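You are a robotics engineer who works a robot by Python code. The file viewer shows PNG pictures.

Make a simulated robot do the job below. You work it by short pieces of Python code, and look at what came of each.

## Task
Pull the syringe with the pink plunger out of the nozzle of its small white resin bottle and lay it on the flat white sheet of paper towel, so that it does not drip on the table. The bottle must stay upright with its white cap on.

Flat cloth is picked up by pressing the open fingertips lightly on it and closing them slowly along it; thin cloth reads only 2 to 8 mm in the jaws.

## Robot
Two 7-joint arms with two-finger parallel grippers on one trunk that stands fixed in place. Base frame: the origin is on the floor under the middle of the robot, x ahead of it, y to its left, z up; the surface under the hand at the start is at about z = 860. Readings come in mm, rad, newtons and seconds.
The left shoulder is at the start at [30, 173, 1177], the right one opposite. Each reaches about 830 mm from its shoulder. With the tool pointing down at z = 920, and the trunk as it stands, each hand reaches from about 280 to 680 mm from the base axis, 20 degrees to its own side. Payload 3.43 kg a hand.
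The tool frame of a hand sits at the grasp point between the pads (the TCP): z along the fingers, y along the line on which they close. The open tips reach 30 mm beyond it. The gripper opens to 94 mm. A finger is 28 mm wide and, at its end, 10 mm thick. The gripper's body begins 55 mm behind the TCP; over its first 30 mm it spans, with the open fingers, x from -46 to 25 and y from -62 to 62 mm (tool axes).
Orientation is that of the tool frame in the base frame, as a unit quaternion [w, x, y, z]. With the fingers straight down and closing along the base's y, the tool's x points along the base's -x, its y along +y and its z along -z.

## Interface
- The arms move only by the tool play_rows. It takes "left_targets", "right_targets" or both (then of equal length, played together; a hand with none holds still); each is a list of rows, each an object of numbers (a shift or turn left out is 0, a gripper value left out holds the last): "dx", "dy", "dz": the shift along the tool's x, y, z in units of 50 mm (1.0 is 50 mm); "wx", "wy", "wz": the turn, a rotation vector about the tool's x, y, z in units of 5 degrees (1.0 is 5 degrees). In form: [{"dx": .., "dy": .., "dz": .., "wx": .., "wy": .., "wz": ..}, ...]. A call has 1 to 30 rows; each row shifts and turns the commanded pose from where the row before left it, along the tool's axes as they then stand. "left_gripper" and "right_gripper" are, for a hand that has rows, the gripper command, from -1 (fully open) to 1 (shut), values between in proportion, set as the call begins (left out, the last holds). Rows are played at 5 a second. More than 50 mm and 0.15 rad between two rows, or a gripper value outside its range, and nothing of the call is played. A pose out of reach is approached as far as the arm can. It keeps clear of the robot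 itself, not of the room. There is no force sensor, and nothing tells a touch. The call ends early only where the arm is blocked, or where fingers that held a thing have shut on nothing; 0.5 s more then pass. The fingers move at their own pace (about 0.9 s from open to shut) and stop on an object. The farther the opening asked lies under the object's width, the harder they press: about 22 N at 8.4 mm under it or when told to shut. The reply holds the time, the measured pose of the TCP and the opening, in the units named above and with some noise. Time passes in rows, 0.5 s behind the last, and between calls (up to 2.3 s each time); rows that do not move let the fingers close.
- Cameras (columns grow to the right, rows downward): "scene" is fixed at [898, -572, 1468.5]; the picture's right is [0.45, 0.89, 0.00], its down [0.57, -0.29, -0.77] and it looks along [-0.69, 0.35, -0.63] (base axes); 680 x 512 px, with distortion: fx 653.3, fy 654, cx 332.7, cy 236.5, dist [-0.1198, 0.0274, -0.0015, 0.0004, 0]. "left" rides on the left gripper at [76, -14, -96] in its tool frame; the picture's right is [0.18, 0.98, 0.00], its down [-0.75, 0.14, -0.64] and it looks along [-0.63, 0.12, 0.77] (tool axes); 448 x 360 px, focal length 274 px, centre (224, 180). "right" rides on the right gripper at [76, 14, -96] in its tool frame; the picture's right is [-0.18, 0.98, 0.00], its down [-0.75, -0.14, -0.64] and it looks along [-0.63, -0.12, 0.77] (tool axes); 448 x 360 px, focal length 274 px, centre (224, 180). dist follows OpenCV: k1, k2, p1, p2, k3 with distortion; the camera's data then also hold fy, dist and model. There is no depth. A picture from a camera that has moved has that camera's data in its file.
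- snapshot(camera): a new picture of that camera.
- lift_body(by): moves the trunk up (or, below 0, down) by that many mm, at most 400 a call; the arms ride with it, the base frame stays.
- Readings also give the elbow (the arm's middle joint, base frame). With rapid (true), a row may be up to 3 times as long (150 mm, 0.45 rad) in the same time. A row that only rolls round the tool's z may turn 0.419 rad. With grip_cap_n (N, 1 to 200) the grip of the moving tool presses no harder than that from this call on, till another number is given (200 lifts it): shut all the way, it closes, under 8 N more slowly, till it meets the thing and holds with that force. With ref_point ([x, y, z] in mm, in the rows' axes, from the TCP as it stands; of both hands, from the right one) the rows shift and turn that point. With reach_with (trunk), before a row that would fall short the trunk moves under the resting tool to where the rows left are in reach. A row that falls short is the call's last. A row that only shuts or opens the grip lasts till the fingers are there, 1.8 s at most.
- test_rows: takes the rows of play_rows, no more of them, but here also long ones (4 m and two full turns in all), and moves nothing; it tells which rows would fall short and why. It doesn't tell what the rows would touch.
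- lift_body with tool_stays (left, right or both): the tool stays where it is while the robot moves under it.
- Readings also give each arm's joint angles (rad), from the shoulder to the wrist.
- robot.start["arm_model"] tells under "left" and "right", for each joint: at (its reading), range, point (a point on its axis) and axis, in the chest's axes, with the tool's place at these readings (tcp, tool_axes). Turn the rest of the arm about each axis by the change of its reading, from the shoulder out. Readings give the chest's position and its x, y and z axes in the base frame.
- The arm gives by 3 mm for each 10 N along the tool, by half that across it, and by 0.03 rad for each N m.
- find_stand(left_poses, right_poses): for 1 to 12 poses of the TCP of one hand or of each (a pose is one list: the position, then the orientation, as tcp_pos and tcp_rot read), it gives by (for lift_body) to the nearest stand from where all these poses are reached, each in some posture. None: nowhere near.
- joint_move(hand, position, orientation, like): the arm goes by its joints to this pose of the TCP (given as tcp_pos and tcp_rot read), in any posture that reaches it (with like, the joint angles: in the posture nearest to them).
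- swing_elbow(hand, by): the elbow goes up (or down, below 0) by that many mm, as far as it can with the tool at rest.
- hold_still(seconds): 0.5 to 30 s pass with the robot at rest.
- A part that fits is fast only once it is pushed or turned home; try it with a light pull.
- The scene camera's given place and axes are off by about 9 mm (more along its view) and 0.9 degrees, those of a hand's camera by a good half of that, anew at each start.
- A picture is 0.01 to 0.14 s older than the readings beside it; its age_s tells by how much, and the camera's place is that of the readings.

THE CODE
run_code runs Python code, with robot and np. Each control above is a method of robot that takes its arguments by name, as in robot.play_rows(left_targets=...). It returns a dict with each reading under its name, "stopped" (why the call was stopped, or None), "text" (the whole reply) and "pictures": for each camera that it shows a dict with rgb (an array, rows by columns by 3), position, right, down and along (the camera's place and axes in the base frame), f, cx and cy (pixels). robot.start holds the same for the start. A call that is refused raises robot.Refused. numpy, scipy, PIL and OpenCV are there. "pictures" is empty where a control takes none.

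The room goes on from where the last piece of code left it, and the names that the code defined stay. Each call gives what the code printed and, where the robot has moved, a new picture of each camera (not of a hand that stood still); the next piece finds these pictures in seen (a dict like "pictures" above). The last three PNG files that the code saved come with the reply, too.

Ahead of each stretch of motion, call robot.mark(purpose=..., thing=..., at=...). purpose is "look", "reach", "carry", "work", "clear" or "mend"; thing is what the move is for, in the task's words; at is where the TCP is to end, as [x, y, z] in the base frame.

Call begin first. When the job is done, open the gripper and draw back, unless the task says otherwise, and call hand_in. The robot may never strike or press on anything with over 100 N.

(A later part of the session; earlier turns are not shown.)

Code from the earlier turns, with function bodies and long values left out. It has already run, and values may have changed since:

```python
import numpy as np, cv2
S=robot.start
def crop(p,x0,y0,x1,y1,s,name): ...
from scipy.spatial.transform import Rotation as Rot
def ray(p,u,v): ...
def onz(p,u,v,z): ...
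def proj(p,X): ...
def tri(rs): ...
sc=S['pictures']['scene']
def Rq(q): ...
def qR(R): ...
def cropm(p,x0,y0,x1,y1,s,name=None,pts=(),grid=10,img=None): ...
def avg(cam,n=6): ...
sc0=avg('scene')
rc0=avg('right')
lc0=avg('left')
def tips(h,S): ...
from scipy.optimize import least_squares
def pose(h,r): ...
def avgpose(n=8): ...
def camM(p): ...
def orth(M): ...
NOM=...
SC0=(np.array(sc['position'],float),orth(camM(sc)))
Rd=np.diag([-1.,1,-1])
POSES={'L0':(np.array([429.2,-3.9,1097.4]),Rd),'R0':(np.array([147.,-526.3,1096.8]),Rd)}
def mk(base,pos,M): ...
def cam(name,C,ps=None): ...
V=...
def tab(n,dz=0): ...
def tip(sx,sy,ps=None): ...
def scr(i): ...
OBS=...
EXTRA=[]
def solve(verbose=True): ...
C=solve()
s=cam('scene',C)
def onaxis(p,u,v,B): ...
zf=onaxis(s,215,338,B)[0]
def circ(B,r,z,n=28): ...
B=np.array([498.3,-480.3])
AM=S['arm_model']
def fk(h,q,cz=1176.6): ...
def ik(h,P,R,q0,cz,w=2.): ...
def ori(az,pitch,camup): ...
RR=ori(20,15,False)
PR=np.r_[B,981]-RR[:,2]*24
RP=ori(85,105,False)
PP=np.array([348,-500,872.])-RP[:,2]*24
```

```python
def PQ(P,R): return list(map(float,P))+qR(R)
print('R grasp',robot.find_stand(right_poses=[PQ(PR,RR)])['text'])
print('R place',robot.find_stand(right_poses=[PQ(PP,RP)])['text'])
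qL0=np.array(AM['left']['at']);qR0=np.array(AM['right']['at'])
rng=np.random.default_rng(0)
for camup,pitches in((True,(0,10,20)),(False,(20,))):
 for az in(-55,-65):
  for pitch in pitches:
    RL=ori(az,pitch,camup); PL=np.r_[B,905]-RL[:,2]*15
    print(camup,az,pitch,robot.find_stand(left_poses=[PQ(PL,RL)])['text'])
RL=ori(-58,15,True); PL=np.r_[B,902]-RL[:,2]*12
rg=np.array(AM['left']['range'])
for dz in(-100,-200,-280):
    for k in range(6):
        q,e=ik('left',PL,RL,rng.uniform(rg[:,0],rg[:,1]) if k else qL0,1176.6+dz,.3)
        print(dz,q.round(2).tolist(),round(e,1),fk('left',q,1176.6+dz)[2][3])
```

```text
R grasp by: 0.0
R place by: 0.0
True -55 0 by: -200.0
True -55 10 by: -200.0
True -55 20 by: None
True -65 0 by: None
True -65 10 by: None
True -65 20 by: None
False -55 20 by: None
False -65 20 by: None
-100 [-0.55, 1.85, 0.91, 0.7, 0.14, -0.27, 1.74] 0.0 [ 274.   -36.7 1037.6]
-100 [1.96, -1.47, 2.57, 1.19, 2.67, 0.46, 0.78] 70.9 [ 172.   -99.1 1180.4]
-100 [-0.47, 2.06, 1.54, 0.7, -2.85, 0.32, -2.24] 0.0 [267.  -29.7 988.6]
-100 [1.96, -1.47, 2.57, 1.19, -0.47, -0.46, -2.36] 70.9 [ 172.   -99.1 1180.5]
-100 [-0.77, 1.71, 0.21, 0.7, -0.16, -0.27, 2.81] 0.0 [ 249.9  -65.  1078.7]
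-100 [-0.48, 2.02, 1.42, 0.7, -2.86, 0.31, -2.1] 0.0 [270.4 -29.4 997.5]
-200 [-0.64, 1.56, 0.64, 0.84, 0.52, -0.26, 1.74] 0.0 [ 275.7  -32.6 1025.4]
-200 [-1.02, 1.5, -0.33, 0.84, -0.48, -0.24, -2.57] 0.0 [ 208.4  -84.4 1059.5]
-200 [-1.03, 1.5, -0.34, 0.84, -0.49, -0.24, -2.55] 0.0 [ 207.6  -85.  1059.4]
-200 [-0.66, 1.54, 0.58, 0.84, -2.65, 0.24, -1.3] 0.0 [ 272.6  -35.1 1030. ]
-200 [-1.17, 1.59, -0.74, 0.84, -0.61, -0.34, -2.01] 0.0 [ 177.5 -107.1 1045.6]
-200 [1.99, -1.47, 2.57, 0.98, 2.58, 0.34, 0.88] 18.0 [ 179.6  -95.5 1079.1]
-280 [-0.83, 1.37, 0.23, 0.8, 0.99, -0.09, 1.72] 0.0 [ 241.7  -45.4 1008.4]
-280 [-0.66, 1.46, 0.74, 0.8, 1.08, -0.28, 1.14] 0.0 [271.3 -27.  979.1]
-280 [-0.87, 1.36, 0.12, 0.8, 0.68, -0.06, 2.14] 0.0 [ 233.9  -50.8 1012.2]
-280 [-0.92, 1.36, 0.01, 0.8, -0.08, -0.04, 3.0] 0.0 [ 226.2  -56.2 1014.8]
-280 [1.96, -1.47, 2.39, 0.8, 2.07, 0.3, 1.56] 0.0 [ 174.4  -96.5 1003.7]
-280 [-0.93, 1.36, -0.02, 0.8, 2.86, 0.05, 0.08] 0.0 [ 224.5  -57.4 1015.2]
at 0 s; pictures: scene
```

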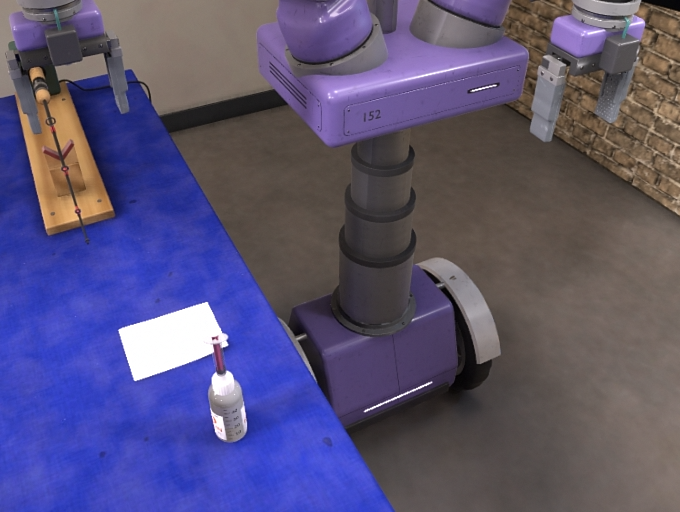

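```python
from scipy.spatial.transform import Slerp
def rows_from(cur,poses):
    P,R=cur; out=[]
    for P2,R2 in poses:
        d=R.T@(P2-P)/50; w=np.degrees(Rot.from_matrix(R.T@R2).as_rotvec())/5
        out.append(dict(zip(('dx','dy','dz','wx','wy','wz'),map(float,np.r_[d,w])))); P,R=P2,R2
    return out
def interp(a,b,n,ease=False):
    ts=np.arange(1,n+1)/n
    if ease: ts=ts-np.sin(2*np.pi*ts)/(2*np.pi)*ease
    sl=Slerp([0,1],Rot.from_matrix([a[1],b[1]]))
    return [(a[0]+(b[0]-a[0])*t,sl(min(1,max(0,t))).as_matrix()) for t in ts]
L0=POSES['L0'];R0=POSES['R0']
for az,pitch,off in[(-55,10,15),(-55,15,12),(-60,15,12),(-65,20,10)]:
    RL=ori(az,pitch,True); PL=np.r_[B,902+200]-RL[:,2]*off
    pre=(PL-RL[:,2]*90+[0,0,10],RL)
    ps=interp(L0,pre,22)+interp(pre,(PL,RL),6)
    r=robot.test_rows(left_targets=rows_from(L0,ps))
    print(az,pitch,off,round(np.linalg.norm(PL-RL[:,2]*205-[30,173.4,1176.6])),r['text'])
```

```text
-55 10 15 589 every row is in reach
-55 15 12 595 every row is in reach
-60 15 12 596 every row is in reach
-65 20 10 607 every row is in reach
at 0 s; pictures: scene
```

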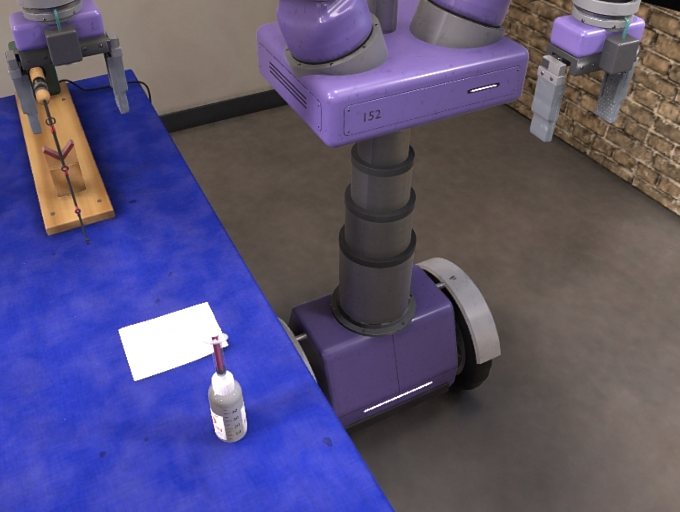

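```python
for D in(100,140,170,200):
  for az,pitch,off in[(-60,15,12),(-66,16,10)]:
    up=np.array([0,0,D])
    RL=ori(az,pitch,True); PL=np.r_[B,902+D]-RL[:,2]*off
    pre=(PL-RL[:,2]*90+[0,0,10],RL)
    ls=[L0]+interp(L0,pre,12)+interp(pre,(PL,RL),3)+[(PL,RL)]*14
    r1=(R0[0]+up,R0[1]); rp=(PR+up-RR[:,2]*55,RR)
    rs=[r1]+interp(r1,rp,12)+[rp]*3+interp(rp,(PR+up,RR),2)+[(PR+up+[0,0,40],RR)]+interp((PR+up+[0,0,40],RR),(PP+up+[0,0,40],RP),10)+[(PP+up,RP)]
    r=robot.test_rows(left_targets=rows_from(L0,ls),right_targets=rows_from(R0,rs))
    print(D,az,pitch,off,round(np.linalg.norm(PL-RL[:,2]*205-[30,173.4,1176.6])),r['text'])
print(r.keys())
```

```text
100 -60 15 12 608 every row is in reach
100 -66 16 10 614 every row is in reach
140 -60 15 12 601 every row is in reach
140 -66 16 10 608 every row is in reach
170 -60 15 12 598 every row is in reach
170 -66 16 10 605 every row is in reach
200 -60 15 12 596 every row is in reach
200 -66 16 10 603 every row is in reach
dict_keys(['stopped', 'text', 'every row is in reach', 'pictures'])
at 0 s; pictures: scene
```

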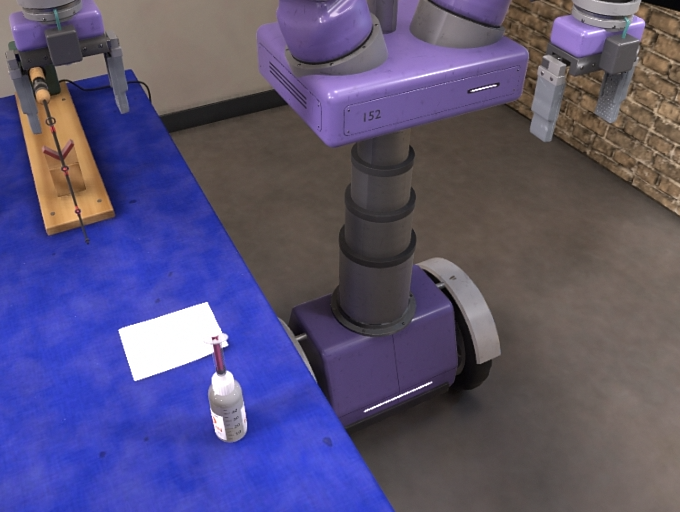

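```python
RL=ori(-62,16,True); PL=np.r_[B,900]-RL[:,2]*10
Lpre=(PL-RL[:,2]*70,RL)
Rpre=(PR-RR[:,2]*42,RR)
robot.mark(purpose='reach',thing='small white resin bottle',at=list(map(float,Lpre[0])))
r=robot.lift_body(by=-150,tool_stays='right'); print(r['text'])
last=r
def steps(cur,ps):
    rw=rows_from(cur,ps)
    return max(50*np.linalg.norm([w['dx'],w['dy'],w['dz']]) for w in rw),max(np.radians(5)*np.linalg.norm([w['wx'],w['wy'],w['wz']]) for w in rw)
L1=pose('left',r);R1=pose('right',r)
ls=interp(L1,Lpre,24,.35); rs=interp(R1,Rpre,24,.7)
print(steps(L1,ls),steps(R1,rs))
print(robot.test_rows(left_targets=rows_from(L1,ls),right_targets=rows_from(R1,rs))['text'])
hp=np.array([[x,y,z] for x in(-46,25) for y in(-62,62) for z in(-55,-120)]+[[x,y,30] for x in(-14,14) for y in(-57,57)]+[[100,0,-96]])
for (P,R),(P2,R2) in list(zip(ls,rs))[3::2]:
    X=P+hp@R.T
    print(P,'lowest',X[X[:,2].argmin()],'| right cam',P2+R2@[100,14,-96],'wrist',P2-R2[:,2]*205)
```

```text
time: 2.7
left_tcp_pos: [430.3, -3.8, 947.7]
left_tcp_rot: [0.0, 0.001, 1.0, 0.0]
left_width: 94.1
left_joint angles: [-0.585, 0.62, -0.138, 1.738, -0.283, 0.967, 0.648]
left_elbow: [213.3, 149.0, 1295.8]
right_tcp_pos: [147.6, -526.4, 1098.2]
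right_tcp_rot: [0.0, 0.0, 1.0, 0.0]
right_width: 94.1
right_joint angles: [1.175, -0.202, 0.051, 1.703, -0.143, 1.325, -1.11]
right_elbow: [20.3, -258.6, 1338.2]
trunk travel left (down, up): [-144.0, 266.0]
chest position: [-0.6, -0.8, 1028.0]
chest axes: [[1.0, 0.0, 0.0], [0.0, 1.0, 0.0], [0.0, 0.0, 1.0]]
(np.float64(23.030631416018505), np.float64(0.12872813512958511)) (np.float64(21.74993988557112), np.float64(0.09504273894247119))
every row is in reach
[434.1 -52.2 944.7] lowest [433.7   0.8 905.5] | right cam [  59.4 -514.3 1177.9] wrist [ 149.4 -528.2 1295.3]
[436.5 -83.2 942.7] lowest [427.  -34.9 898.9] | right cam [  71.9 -516.2 1161.2] wrist [ 151.5 -530.2 1285.9]
[ 439.4 -120.3  940.4] lowest [419.6 -79.7 892.3] | right cam [  91.5 -518.9 1136.1] wrist [ 155.1 -533.7 1269.6]
[ 442.7 -162.7  937.7] lowest [ 412.6 -133.3  887. ] | right cam [ 119.4 -522.2 1102.9] wrist [ 161.4 -538.9 1244.4]
[ 446.2 -208.1  934.9] lowest [ 407.4 -192.7  883.9] | right cam [ 155.  -525.3 1064.2] wrist [ 171.8 -545.4 1210.5]
[ 449.8 -253.5  932. ] lowest [ 405.1 -253.4  883.6] | right cam [ 195.4 -527.8 1025. ] wrist [ 186.7 -552.4 1171.2]
[ 453.1 -295.9  929.4] lowest [ 406.  -310.3  885.6] | right cam [ 235.5 -529.2  990.1] wrist [ 204.5 -558.6 1132.4]
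[ 456. -333.  927.] lowest [ 409.2 -359.6  889. ] | right cam [ 269.9 -529.7  963. ] wrist [ 222.1 -563.5 1099.6]
[ 458.4 -364.   925.1] lowest [ 413.6 -400.1  892.9] | right cam [ 295.2 -529.8  944.7] wrist [ 236.2 -566.7 1075.9]
[ 460.4 -389.7  923.5] lowest [ 379.4 -350.8  893.2] | right cam [ 311.4 -529.7  933.5] wrist [ 245.8 -568.6 1061. ]
[ 462.2 -412.4  922.1] lowest [ 486.2 -325.4  893. ] | right cam [ 322.1 -529.5  926.3] wrist [ 252.3 -569.8 1051.1]
at 3 s; pictures: scene, left
```

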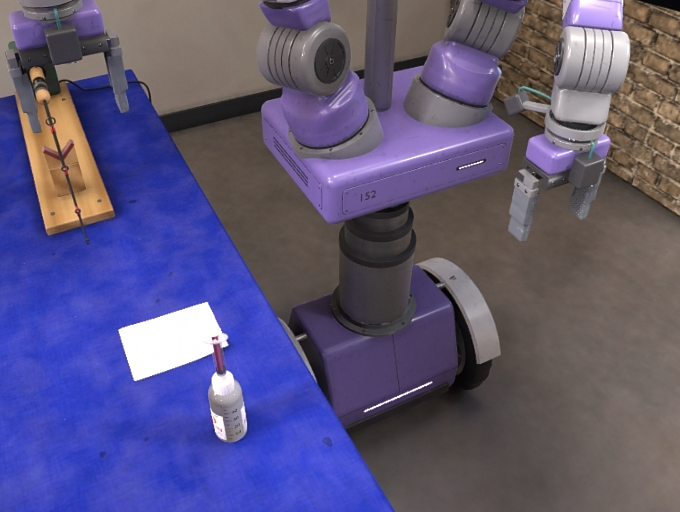

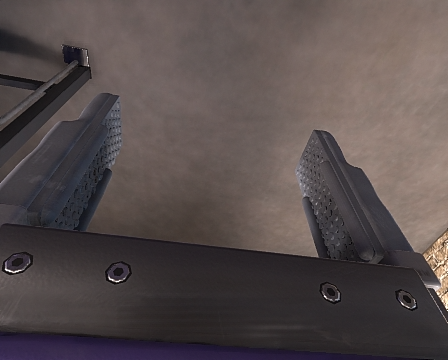

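```python
sc1=avg('scene'); 
def fkr(h,r): 
    p,R,_=fk(h,r[h+'_joint angles'],r['chest position'][2]); return p,R
POSES['L1']=((L1[0]+fkr('left',last)[0])/2,Rd)
Rpre=(PR-RR[:,2]*36,RR)
rs=interp(R1,Rpre,24,.7)
rs=[(P+[0,0,28*np.sin(np.pi*(np.linalg.norm(P-R1[0])/np.linalg.norm(Rpre[0]-R1[0]))**1.5)],R) for P,R in rs]
t=robot.test_rows(left_targets=rows_from(L1,ls),right_targets=rows_from(R1,rs))['text'];print(t,steps(R1,rs))
assert 'every row' in t
robot.mark(purpose='reach',thing='small white resin bottle (left hand) and syringe with the pink plunger (right hand)',at=list(map(float,Lpre[0])))
last=robot.play_rows(left_targets=rows_from(L1,ls),right_targets=rows_from(R1,rs),left_gripper=-0.4,right_gripper=0.15)
print(last['text']);print(Lpre[0],qR(RL),Rpre[0],qR(RR))
```

```text
every row is in reach (np.float64(21.535301032242337), np.float64(0.09504273894247119))
time: 8.0
left_tcp_pos: [462.4, -411.6, 923.0]
left_tcp_rot: [0.306, 0.685, -0.41, 0.518]
left_width: 66.1
left_joint angles: [-0.213, 1.733, 1.187, 1.307, 0.391, -0.531, 1.192]
left_elbow: [329.8, 56.7, 998.7]
right_tcp_pos: [442.4, -500.6, 993.8]
right_tcp_rot: [0.599, -0.139, 0.781, 0.107]
right_width: 39.9
right_joint angles: [1.07, 0.403, 0.073, 1.73, 1.384, 1.096, -2.381]
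right_elbow: [107.8, -396.8, 1241.3]
left joints allow a turn about the tool's z of: [5.585, -2.269]
right joints allow a turn about the tool's z of: [5.411, -0.524]
trunk travel left (down, up): [-144.0, 266.0]
chest position: [-0.6, -0.7, 1027.5]
chest axes: [[1.0, 0.0, 0.0001], [0.0, 1.0, -0.0001], [-0.0001, 0.0001, 1.0]]
[ 462.2 -412.4  922.1] [0.30995765097618067, 0.6845642443920927, -0.41132769564956695, 0.5158561589172206] [ 443.8 -500.1  996.5] [0.599512975022579, -0.13776436178754506, 0.781300520396941, 0.10571031278128074]
at 8 s; pictures: scene, right, left
```

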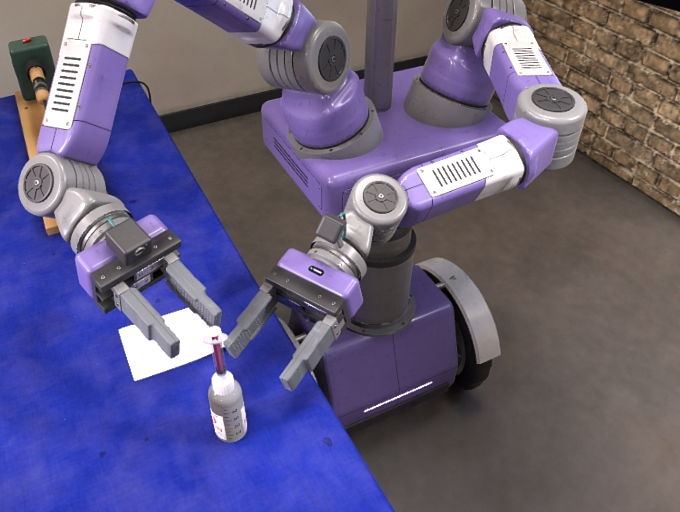

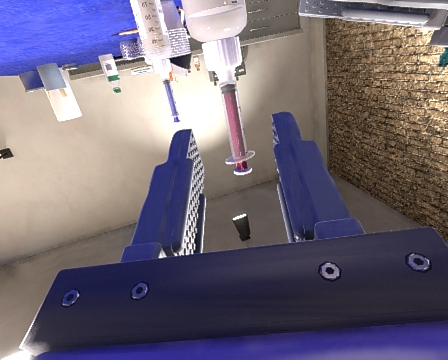

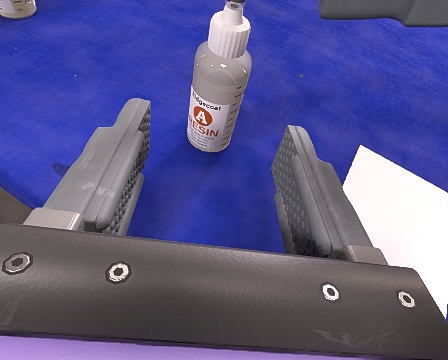

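```python
sc2=avg('scene');rc2=avg('right');lc2=avg('left')
def best(h,r,p):
    t,R=pose(h,r); t2,R2=fkr(h,r)
    R3=orth(camM(p))@NOM[h][1].T; t3=p['position']-R3@NOM[h][0]
    print(h,t,t2,t3,np.degrees(Rot.from_matrix(R.T@R2).as_rotvec()).round(2).tolist(),np.degrees(Rot.from_matrix(R.T@R3).as_rotvec()).round(2).tolist())
    return (t+t3)/2,orth(R+R3)
POSES['L2']=best('left',last,lc2);POSES['R2']=best('right',last,rc2)
def model(B): return [X for r,z in[(17,862),(17,920),(10.7,934),(10.7,947),(5.4,956),(5.4,1005)] for X in circ(B,r,z,16)]
def tp(h,ps,r): return [POSES[ps][0]+POSES[ps][1]@[x,y*(r[h+'_width']/2+.3),30] for x in(-13.7,13.7) for y in(-1,1)]
cropm(rc2,160,0,310,190,6,'a.png',[proj(cam('right',C,'R2'),X) for X in model(B)+tp('right','R2',last)])
cropm(lc2,130,0,380,190,5,'b.png',[proj(cam('left',C,'L2'),X) for X in model(B)+tp('left','L2',last)+[tab('t3',1.5)(C),tab('s1')(C),tab('s2')(C)]])
cropm(sc2,150,290,320,410,7,'c.png',[proj(cam('scene',C),X) for X in tp('left','L2',last)+tp('right','R2',last)])
print('other bottle',onz(cam('left',C,'L2'),18,17,860))
```

```text
left [ 462.4 -411.6  923. ] [ 462.9 -411.8  923.3] [ 463.1 -411.7  924.1] [-0.03, 0.01, 0.03] [-0.14, 0.09, -0.14]
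right [ 442.4 -500.6  993.8] [ 443.2 -500.7  994.2] [ 443.  -500.2  993.5] [0.06, 0.03, 0.06] [0.04, -0.02, -0.07]
other bottle [ 715.8 -488.9  860. ]
at 8 s; pictures: a.png, b.png, c.png
```

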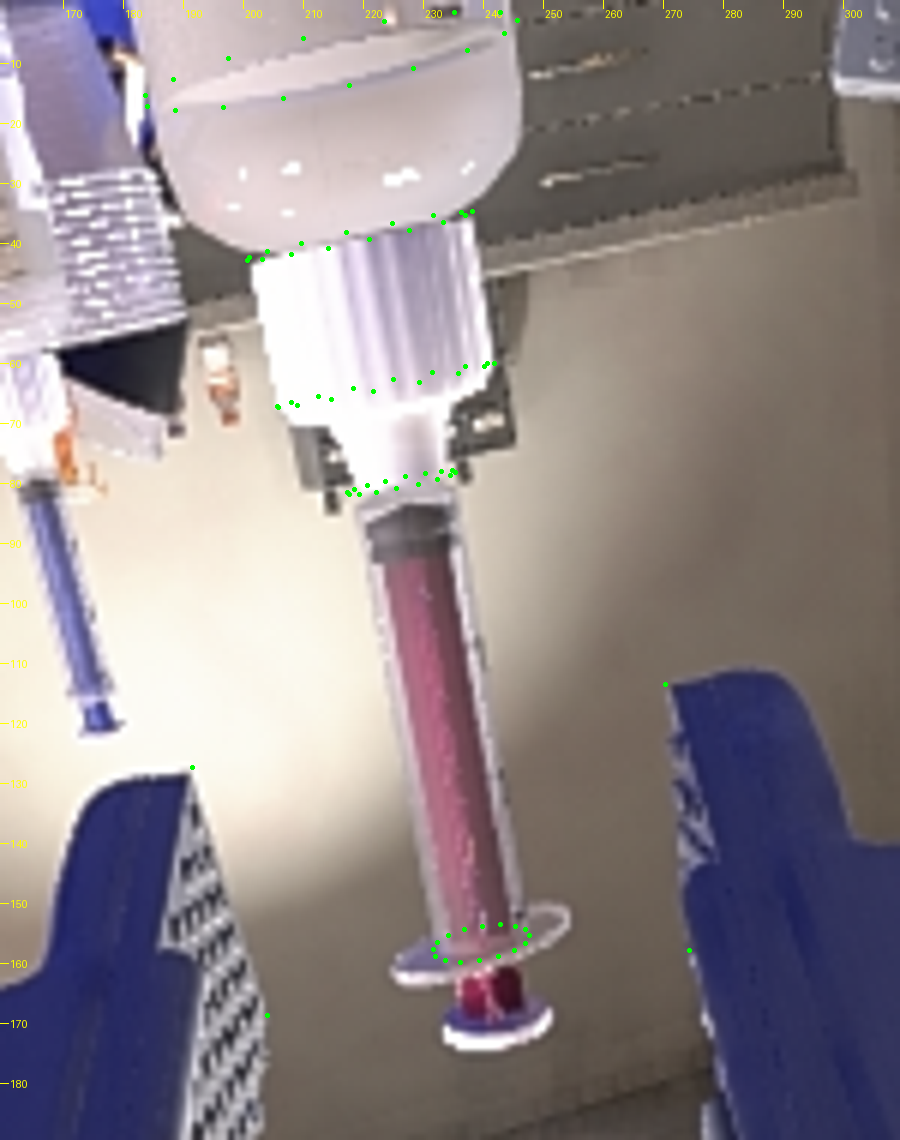

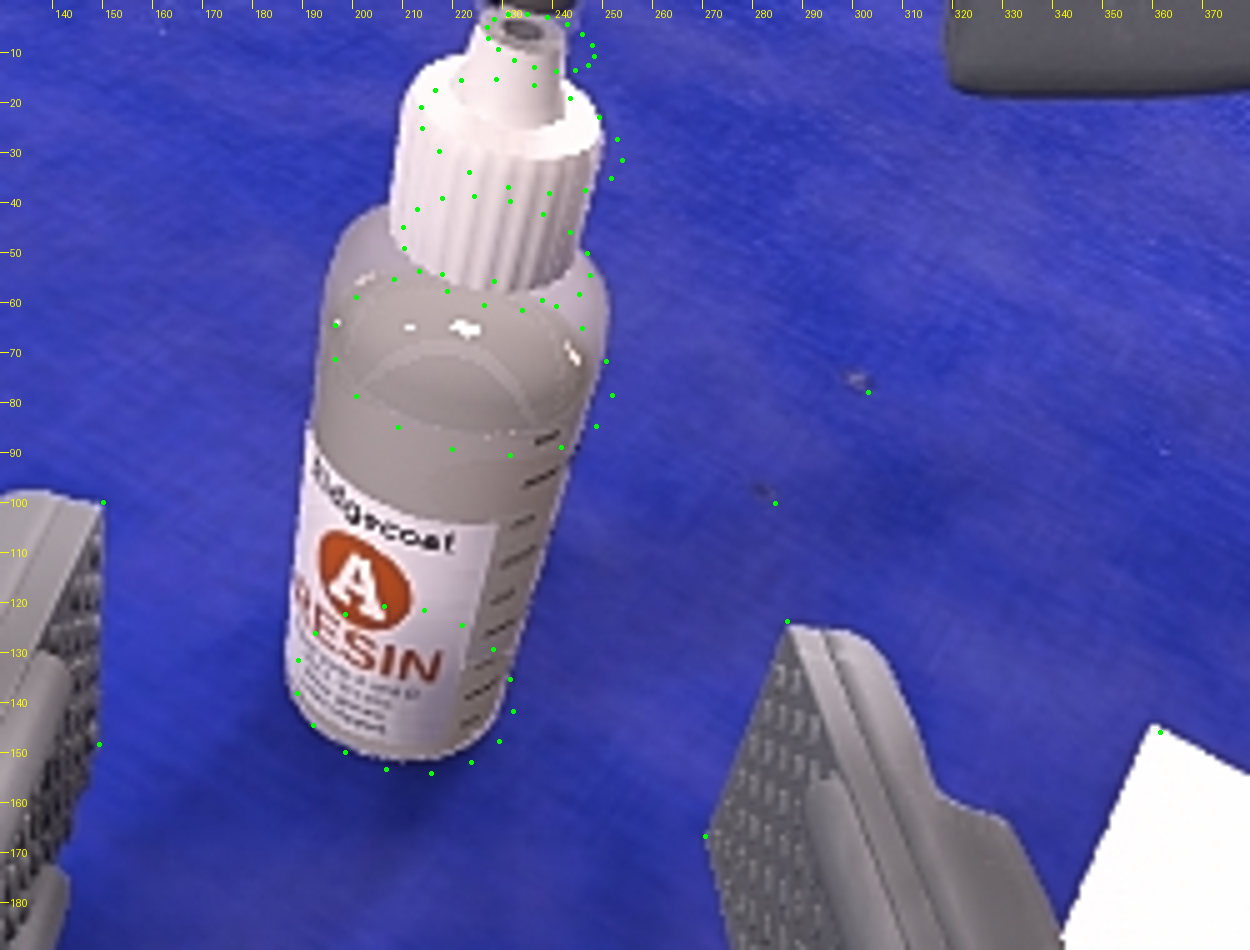

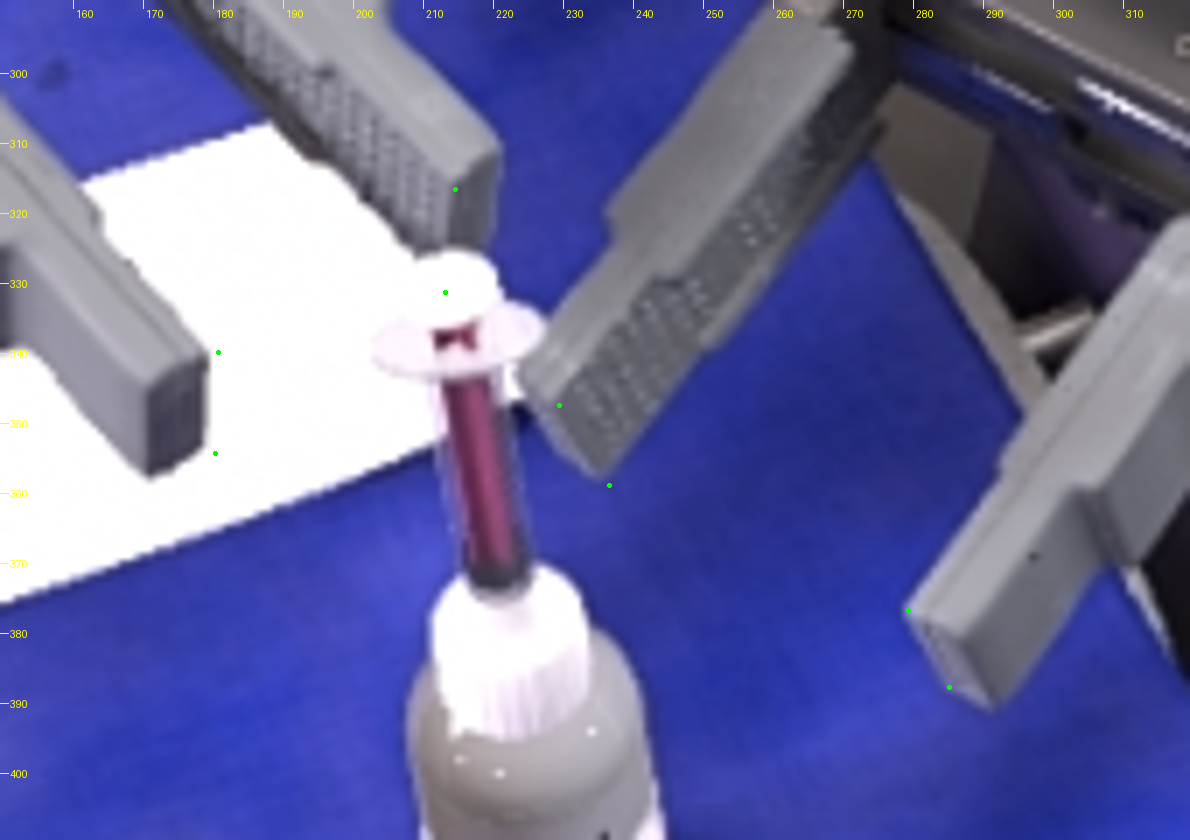

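```python
V['B']=(B.copy(),np.array([20.,20]));V['zs']=(np.array([1006.,1014,948,960]),np.ones(4)*20)
ax=lambda i:(lambda C:np.r_[C['B'],C['zs'][i]])
for i,uv in enumerate([(239.7,157),(242.3,170.5),(224.3,67.3),(227.5,88)]): OBS.append(('right','R2',ax(i),uv,1.))
for i,uv in enumerate([(215,338),(214.3,330.7),(222.2,378.5),(220.3,370)]): OBS.append(('scene',None,ax(i),uv,.7))
OBS+=[('left','L2',ax(2),(229.7,20.7),1.),('left','L2',lambda C:np.r_[C['B'],C['zt'][0]+2],(208.4,135),1.3),('left','L2',tab('s1'),(300.7,75.3),1),('left','L2',tab('s2'),(282,97.8),1),('left','L2',tab('t3',1.5),(359.8,144),1.3)]
def tipw(sx,sy,w,ps): return lambda C:POSES[ps][0]+POSES[ps][1]@np.array([sx*C['tip'][0],sy*(w/2+C['tip'][1]-47.05),C['tip'][2]])
for f,uv in[(tipw(-1,-1,39.9,'R2'),(179.4,340)),(tipw(-1,1,39.9,'R2'),(214.3,315.7)),(tipw(1,1,66.1,'L2'),(228.7,346.3)),(tipw(-1,1,66.1,'L2'),(235.5,358.2)),(tipw(1,-1,66.1,'L2'),(278.7,376.7))]: OBS.append(('scene',None,f,uv,.7))
C=solve()
B=C['B'].copy()
print('left view of axis',onz(cam('left',C,'L2'),229.7,20.7,C['zs'][2]))
s=cam('scene',C);print('flange ends',onz(s,202.5,339.5,C['zs'][0]),onz(s,227.7,336.3,C['zs'][0]))
PL=np.r_[B,899]-RL[:,2]*10; PR=np.r_[B,982]-RR[:,2]*23
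def box(x0,x1,y0,y1,z0,z1): return np.array(np.meshgrid(*[np.linspace(a,b,max(2,int((b-a)/6))) for a,b in((x0,x1),(y0,y1),(z0,z1))])).reshape(3,-1).T
def hand(P,R,w,sy): return P+np.vstack([box(-28,28,-52,52,-115,-55),box(-46,-25,-18,18,-95,-55),box(-14,14,-w/2-16,w/2+16,-55,30),box(58,98,sy*14-18,sy*14+18,-130,-84),box(-40,40,-40,40,-160,-115)])@R.T
from scipy.spatial import cKDTree
def gap(a,b): return round(float(cKDTree(a).query(b)[0].min()),1)
HL=hand(PL,RL,34,-1);print('gap',gap(HL,hand(PR,RR,40,1)),gap(HL,hand(*Rpre,40,1)))
```

```text
scene [8.37, 6.26, 11.57, -0.63, 0.03, -0.31] +- [1.4, 2.08, 0.98, 0.16, 0.11, 0.06]
left [2.9, -1.07, 5.29, -0.52, 0.4, 0.04] +- [0.33, 0.46, 0.63, 0.15, 0.14, 0.1]
right [-5.56, -3.04, -1.43, -0.28, -0.19, 0.29] +- [0.24, 0.45, 0.66, 0.12, 0.09, 0.09]
zt [860.66] +- [0.6]
screw [24.28, 21.52, 39.16, -63.31] +- [0.9, 0.37, 0.65, 0.75]
tip [13.76, 47.57, 29.88] +- [0.15, 0.18, 0.29]
t0 [305.82, -556.64] +- [1.11, 0.87]
t1 [307.64, -441.59] +- [1.12, 0.84]
t2 [391.46, -442.55] +- [1.13, 0.84]
t3 [392.92, -557.88] +- [0.82, 0.81]
s0 [277.09, -499.21] +- [0.78, 0.61]
s1 [471.04, -612.08] +- [0.63, 0.66]
s2 [472.25, -565.49] +- [0.61, 0.61]
s3 [235.83, -470.46] +- [0.75, 0.6]
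B [500.62, -479.58] +- [0.41, 0.28]
zs [1006.87, 1016.89, 949.08, 961.14] +- [0.67, 0.69, 0.4, 0.57]
res [ 0.1 -0.5 -0.4  0.1 -0.5  0.1 -0.   0.4  0.1 -0.1  0.  -0.3  0.5  0.1
  0.2  0.3 -0.1 -1.8 -0.1 -0.3 -0.2  1.1 -0.2 -0.7 -0.3 -0.1 -0.1 -0.2
 -0.  -0.4  0.1  0.4 -0.1  0.3  0.1 -0.  -0.1  0.1 -0.1 -0.7  0.2  0.5
  0.1 -0.1 -0.1  0.1 -0.2 -0.6  0.   0.6  0.9  1.7 -0.7 -2.8  0.   0.1
 -0.   0.   0.  -0.2 -0.1  0.2  0.2  0.1 -0.1  0.8  0.1  0.2  0.1  0.6
 -0.4 -0.6  0.3  0.5  0.   0.5 -0.3  0.3 -0.2 -0.2  0.3  0.1  0.3  0.6
 -0.5  0.5  0.  -0.8  0.7  0.2  0.4  0.2 -0.4 -0.1  0.6  0.6  0.6  0.3
  0.1  0.1  0.  -1.2 -0.8  0.1 -0.1  0.7  0.5  0.3 -0.  -0.6]
left view of axis [ 500.9 -479.6  949.1]
flange ends [ 496.8 -490.4 1006.9] [ 503.2 -468.5 1006.9]
gap 30.1 33.1
at 8 s; pictures: none, as the robot has not moved
```

```python
cur=POSES['L2']
ls=interp(cur,(PL,RL),7,.7)
t=robot.test_rows(left_targets=rows_from(cur,ls))['text'];print(t); assert 'every row' in t
robot.mark(purpose='reach',thing='small white resin bottle',at=list(map(float,PL)))
last=robot.play_rows(left_targets=rows_from(cur,ls))
print(last['text']);print(PL)
lc3=avg('left');POSES['L3']=best('left',last,lc3)
print('bottle axis in tool',POSES['L3'][1].T@(np.r_[B,899]-POSES['L3'][0]))
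cropm(lc3,60,0,400,280,3,'b.png',[proj(cam('left',C,'L3'),X) for X in model(B)+tp('left','L3',last)],grid=20)
```

```text
every row is in reach
time: 9.8
left_tcp_pos: [495.8, -470.9, 900.7]
left_tcp_rot: [0.311, 0.685, -0.412, 0.514]
left_width: 66.1
left_joint angles: [-0.515, 1.794, 1.049, 0.728, 0.665, -0.213, 1.087]
left_elbow: [286.4, -24.5, 1003.7]
right_tcp_pos: [442.4, -500.5, 993.9]
right_tcp_rot: [0.598, -0.139, 0.782, 0.107]
right_width: 39.9
right_joint angles: [1.07, 0.401, 0.073, 1.73, 1.384, 1.096, -2.381]
right_elbow: [107.8, -396.8, 1241.3]
left joints allow a turn about the tool's z of: [6.283, -2.618]
trunk travel left (down, up): [-144.0, 266.0]
chest position: [-0.6, -0.8, 1027.5]
chest axes: [[1.0, 0.0, 0.0], [0.0, 1.0, 0.0], [0.0, 0.0, 1.0]]
[ 496.1 -471.1  901.8]
left [ 495.8 -470.9  900.7] [ 495.8 -470.9  901.1] [ 495.5 -470.3  900.7] [0.02, 0.04, 0.02] [0.02, 0.05, 0.07]
bottle axis in tool [ 1.2 -0.2 10.3]
at 10 s; pictures: scene, left, b.png
```

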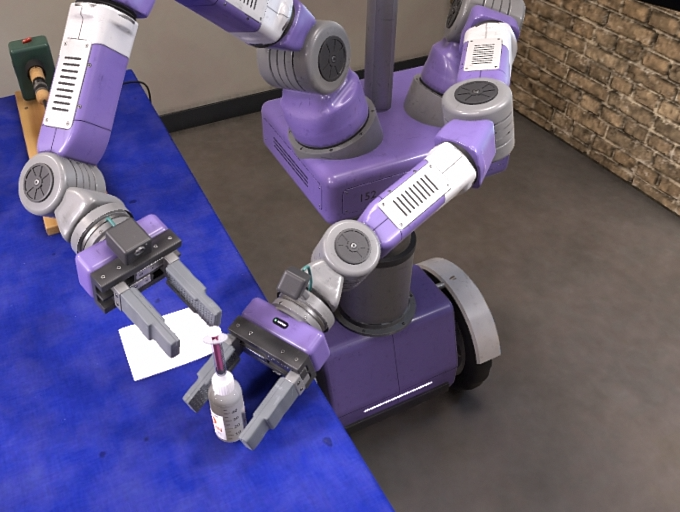

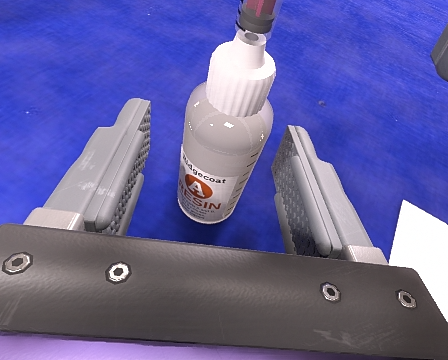

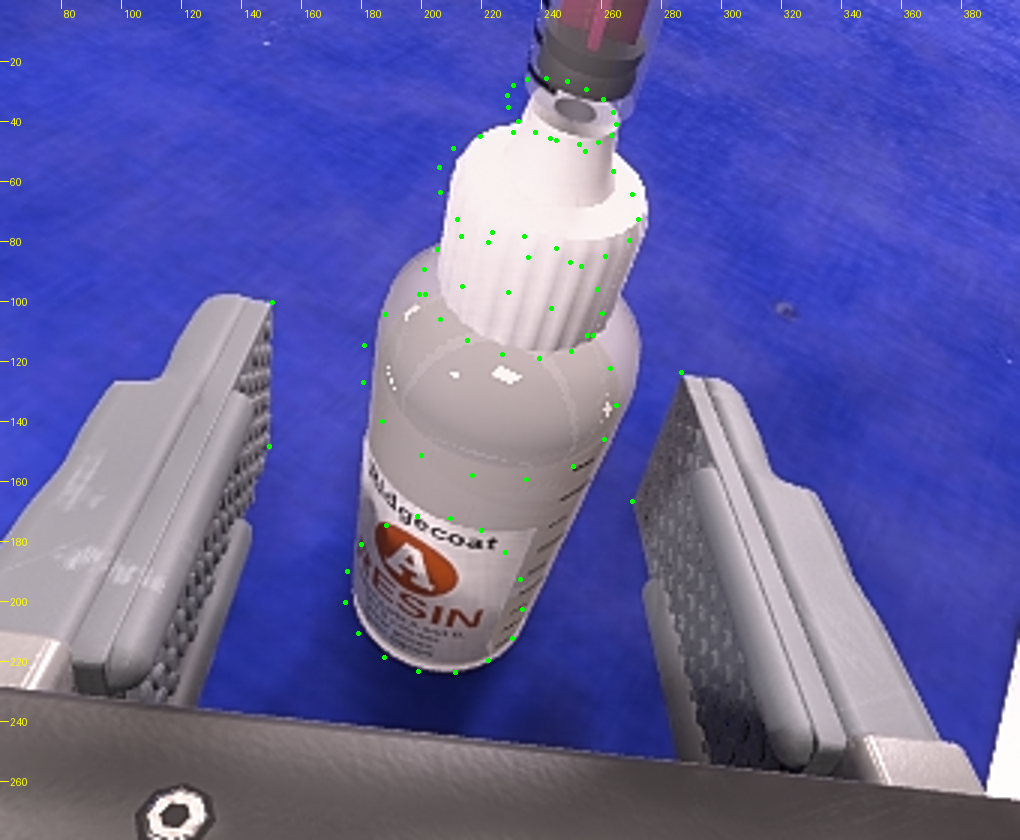

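```python
robot.mark(purpose='reach',thing='small white resin bottle',at=list(map(float,PL)))
last=robot.play_rows(left_targets=[{'dx':0}],left_gripper=1,grip_cap_n=15)
print(last['text'])
lc4=avg('left');rc4=avg('right');sc4=avg('scene');POSES['L4']=best('left',last,lc4);POSES['R4']=best('right',last,rc4)
cropm(rc4,160,0,310,190,6,'a.png',[proj(cam('right',C,'R2'),ax(i)(C)) for i in range(4)])
cropm(sc4,180,315,280,455,7,'c.png',[proj(cam('scene',C),ax(i)(C)) for i in range(4)])
```

```text
time: 11.3
left_tcp_pos: [495.7, -471.0, 900.6]
left_tcp_rot: [0.311, 0.685, -0.412, 0.514]
left_width: 33.3
left_joint angles: [-0.515, 1.796, 1.049, 0.728, 0.661, -0.213, 1.087]
left_elbow: [286.4, -24.5, 1003.7]
right_tcp_pos: [442.4, -500.5, 993.9]
right_tcp_rot: [0.598, -0.139, 0.782, 0.107]
right_width: 39.9
right_joint angles: [1.07, 0.401, 0.073, 1.73, 1.384, 1.096, -2.381]
right_elbow: [107.8, -396.8, 1241.3]
left joints allow a turn about the tool's z of: [6.283, -2.618]
trunk travel left (down, up): [-144.0, 266.0]
chest position: [-0.6, -0.8, 1027.5]
chest axes: [[1.0, 0.0, 0.0], [0.0, 1.0, 0.0], [0.0, 0.0, 1.0]]
left [ 495.7 -471.   900.6] [ 495.3 -471.   899.9] [ 495.4 -470.4  900.5] [-0.01, -0.01, 0.2] [0.04, 0.06, 0.08]
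right [ 442.4 -500.5  993.9] [ 443.2 -500.9  995.2] [ 443.  -500.3  993.6] [0.11, -0.15, -0.07] [0.05, -0.16, -0.09]
at 11 s; pictures: scene, left, a.png, c.png
```

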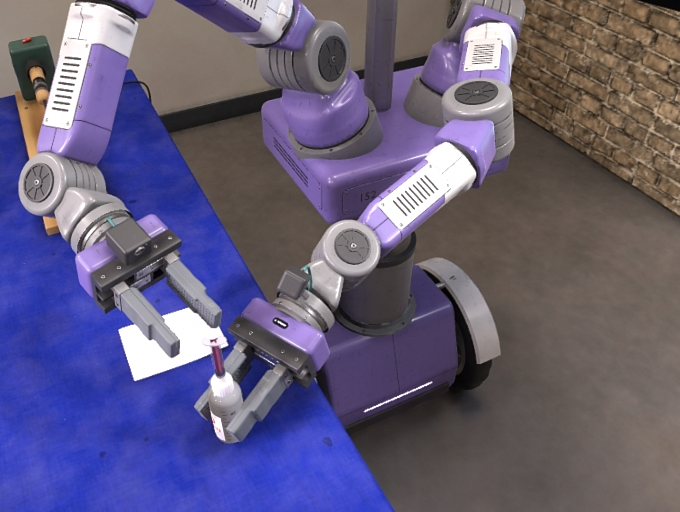

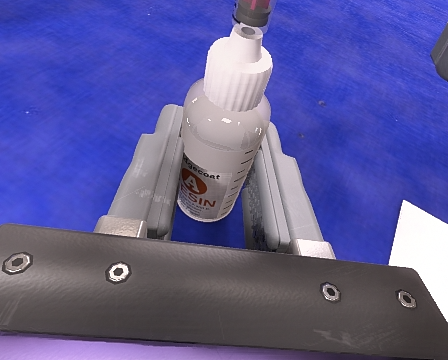

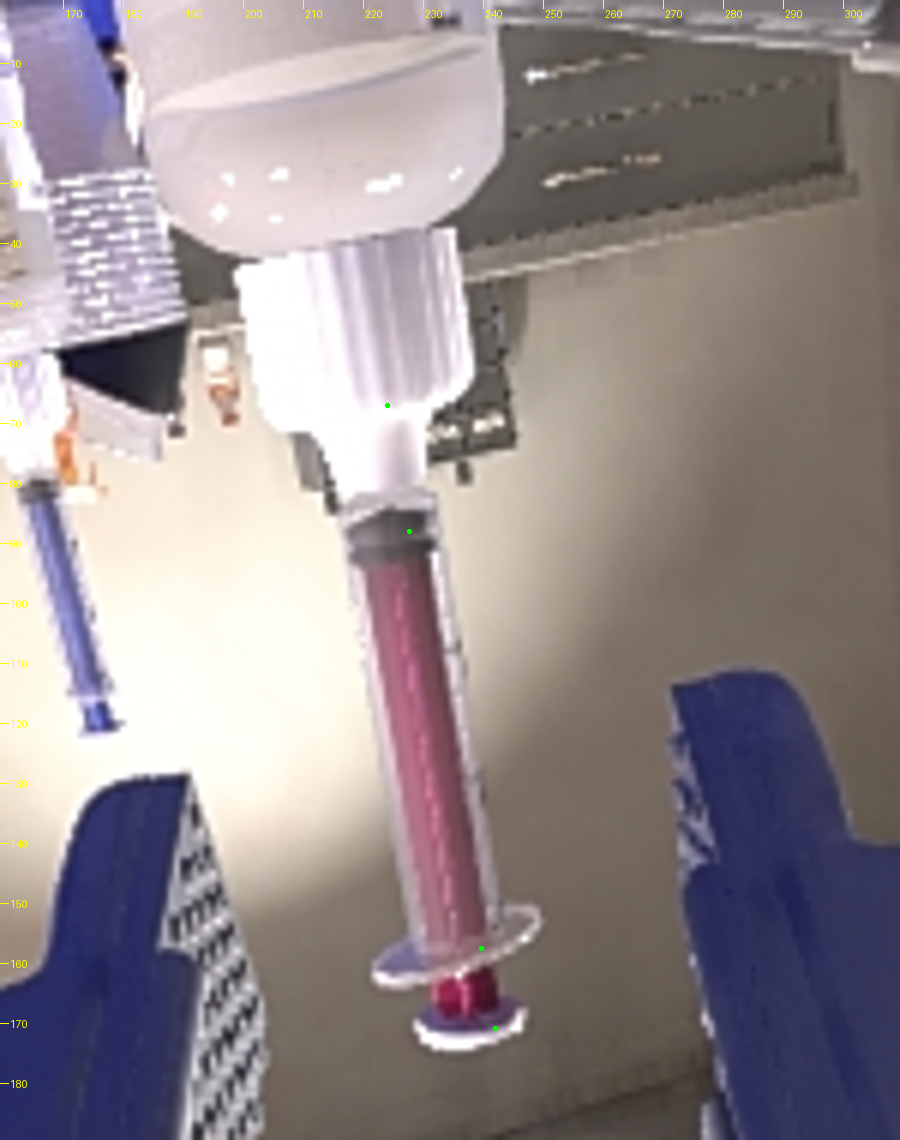

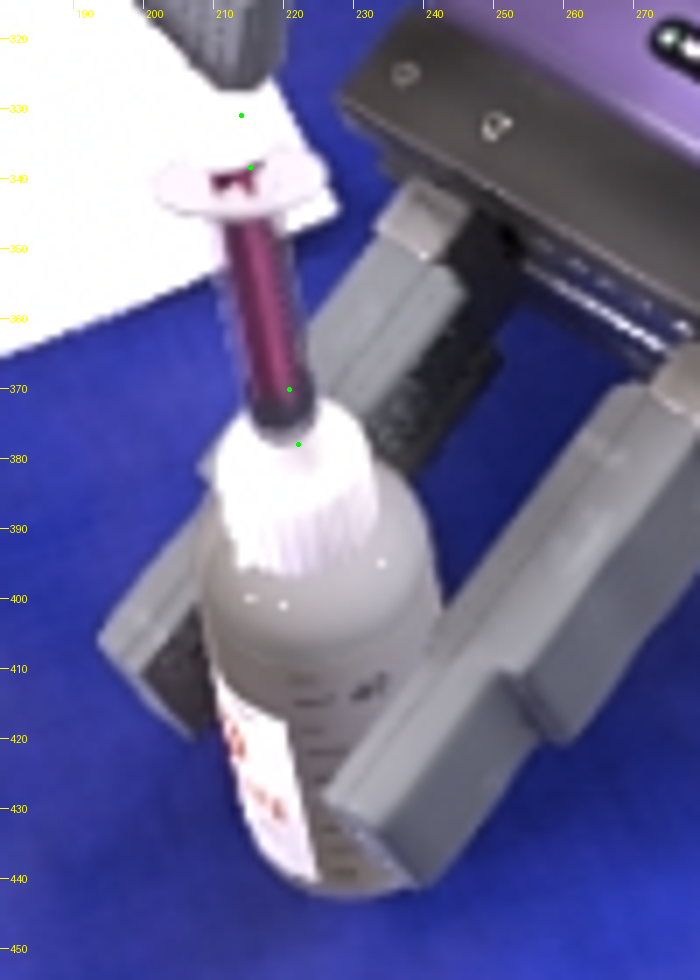

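```python
s=cam('scene',C);c=cam('right',C,'R2')
F,e1=tri([ray(s,213.7,340.3),ray(c,235.7,157)]);E,e2=tri([ray(s,219.7,372),ray(c,224.2,88.5)])
print(F,e1,E,e2)
G=E+(F-E)*(983-E[2])/(F[2]-E[2])
PR=G-RR[:,2]*22.5
cur=POSES['R4']; rs=interp(cur,(PR,RR),5,.7)
t=robot.test_rows(right_targets=rows_from(cur,rs))['text'];print(t); assert 'every row' in t
robot.mark(purpose='reach',thing='syringe with the pink plunger',at=list(map(float,PR)))
last=robot.play_rows(right_targets=rows_from(cur,rs))
print(last['text']);print(PR)
rc5=avg('right');sc5=avg('scene');POSES['R5']=best('right',last,rc5)
print('barrel in tool',POSES['R5'][1].T@(G-POSES['R5'][0]))
c=cam('right',C,'R5')
cropm(rc5,160,40,310,230,5,'a.png',[proj(c,X) for X in (F,E,G)]+[proj(cam('right',C),[x,0,22.5+x*.268]) for x in(-14,14)])
cropm(sc5,160,295,280,435,7,'c.png',[proj(s,X) for X in tp('right','R5',last)])
```

```text
[ 501.9 -481.7 1006.4] [0.3, 0.3] [ 502.3 -481.3  961.1] [0.0, 0.0]
every row is in reach
time: 12.7
left_tcp_pos: [495.7, -471.0, 900.6]
left_tcp_rot: [0.311, 0.685, -0.412, 0.514]
left_width: 33.3
left_joint angles: [-0.515, 1.796, 1.049, 0.728, 0.663, -0.213, 1.087]
left_elbow: [286.4, -24.5, 1003.7]
right_tcp_pos: [482.7, -488.4, 991.2]
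right_tcp_rot: [0.6, -0.135, 0.782, 0.104]
right_width: 39.9
right_joint angles: [1.002, 0.449, 0.101, 1.684, 1.419, 1.005, -2.368]
right_elbow: [125.7, -401.1, 1233.4]
right joints allow a turn about the tool's z of: [5.236, -0.524]
trunk travel left (down, up): [-144.0, 266.0]
chest position: [-0.6, -0.8, 1027.5]
chest axes: [[1.0, 0.0, 0.0], [0.0, 1.0, 0.0], [0.0, 0.0, 1.0]]
[ 481.7 -488.9  988.8]
right [ 482.7 -488.4  991.2] [ 482.4 -489.3  991.1] [ 482.4 -488.7  990.4] [-0.06, 0.09, 0.01] [-0.14, 0.12, -0.02]
barrel in tool [ 2.1  0.  22.1]
at 13 s; pictures: scene, right, a.png, c.png
```

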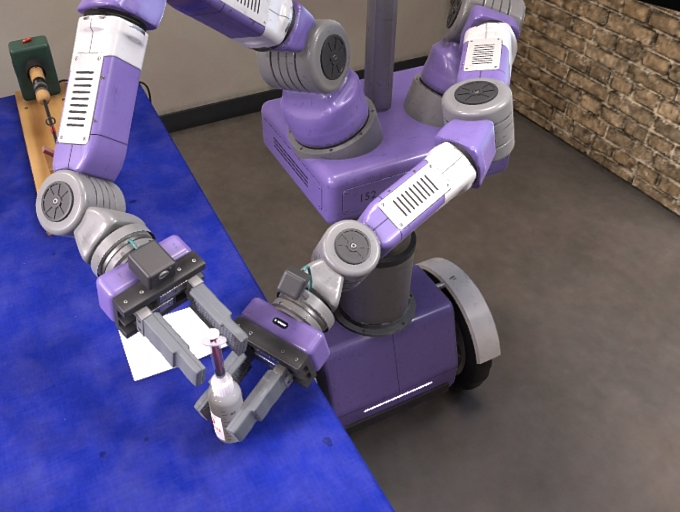

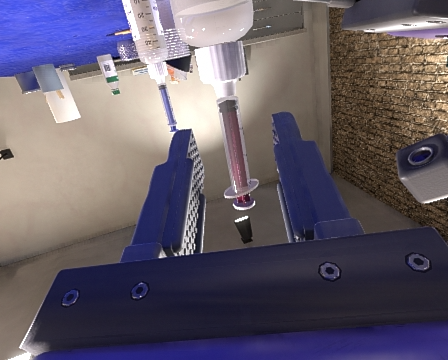

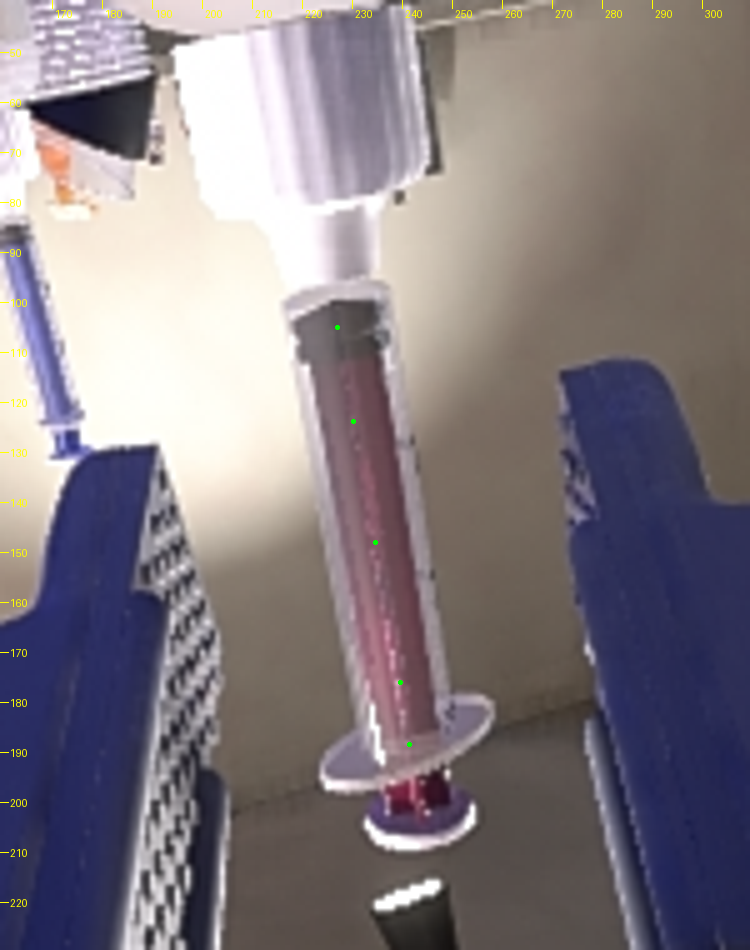

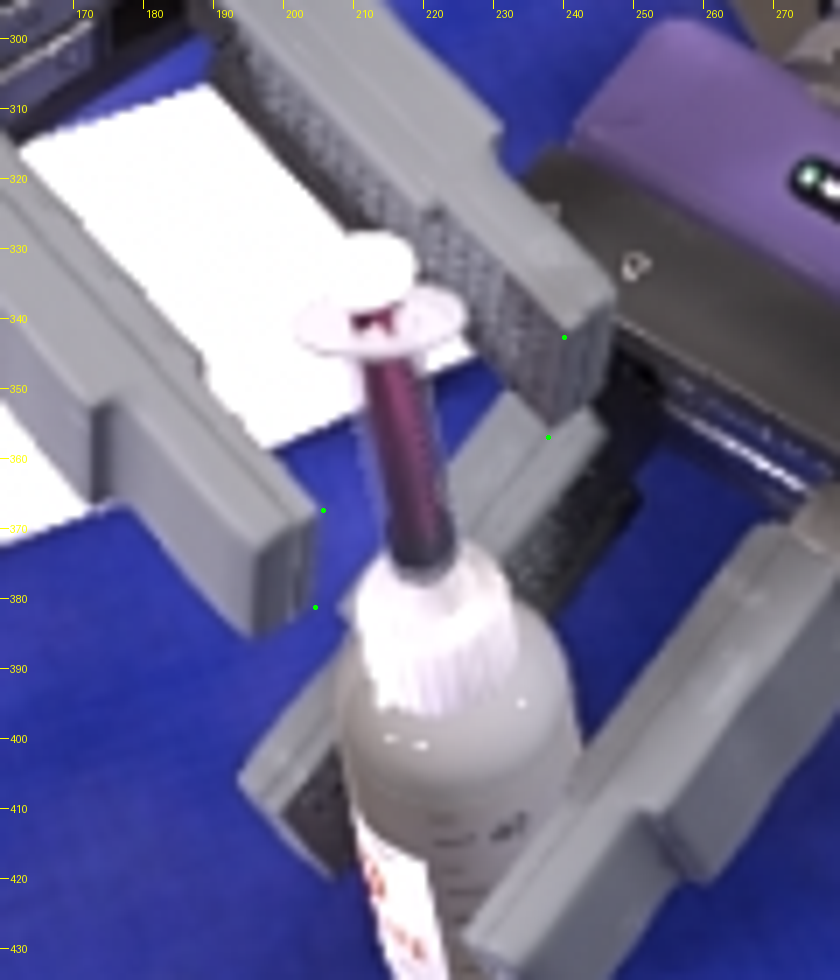

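```python
robot.mark(purpose='reach',thing='syringe with the pink plunger',at=list(map(float,POSES['R5'][0])))
last=robot.play_rows(right_targets=[{'dx':0}],right_gripper=1,grip_cap_n=15)
print(last['text'])
rc6=avg('right');sc6=avg('scene');lc6=avg('left');POSES['R6']=best('right',last,rc6)
cropm(rc6,160,40,310,230,5,'a.png',[proj(c,X) for X in (F,E,G)])
cropm(sc6,160,295,280,435,7,'c.png',[proj(s,X) for X in (F,E,G)])
```

```text
time: 14.5
left_tcp_pos: [495.7, -471.1, 900.6]
left_tcp_rot: [0.311, 0.685, -0.412, 0.514]
left_width: 33.3
left_joint angles: [-0.515, 1.796, 1.051, 0.726, 0.66, -0.213, 1.089]
left_elbow: [286.4, -24.5, 1003.7]
right_tcp_pos: [482.7, -488.3, 991.1]
right_tcp_rot: [0.6, -0.134, 0.782, 0.106]
right_width: 9.6
right_joint angles: [1.0, 0.449, 0.101, 1.684, 1.419, 1.005, -2.365]
right_elbow: [125.7, -401.1, 1233.4]
right joints allow a turn about the tool's z of: [5.236, -0.524]
trunk travel left (down, up): [-144.0, 266.0]
chest position: [-0.6, -0.8, 1027.5]
chest axes: [[1.0, 0.0, 0.0], [0.0, 1.0, 0.0], [0.0, 0.0, 1.0]]
right [ 482.7 -488.3  991.1] [ 483.  -488.4  991.4] [ 482.4 -488.6  990.3] [-0.05, 0.1, -0.08] [-0.08, 0.16, -0.05]
at 15 s; pictures: scene, right, a.png, c.png
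```

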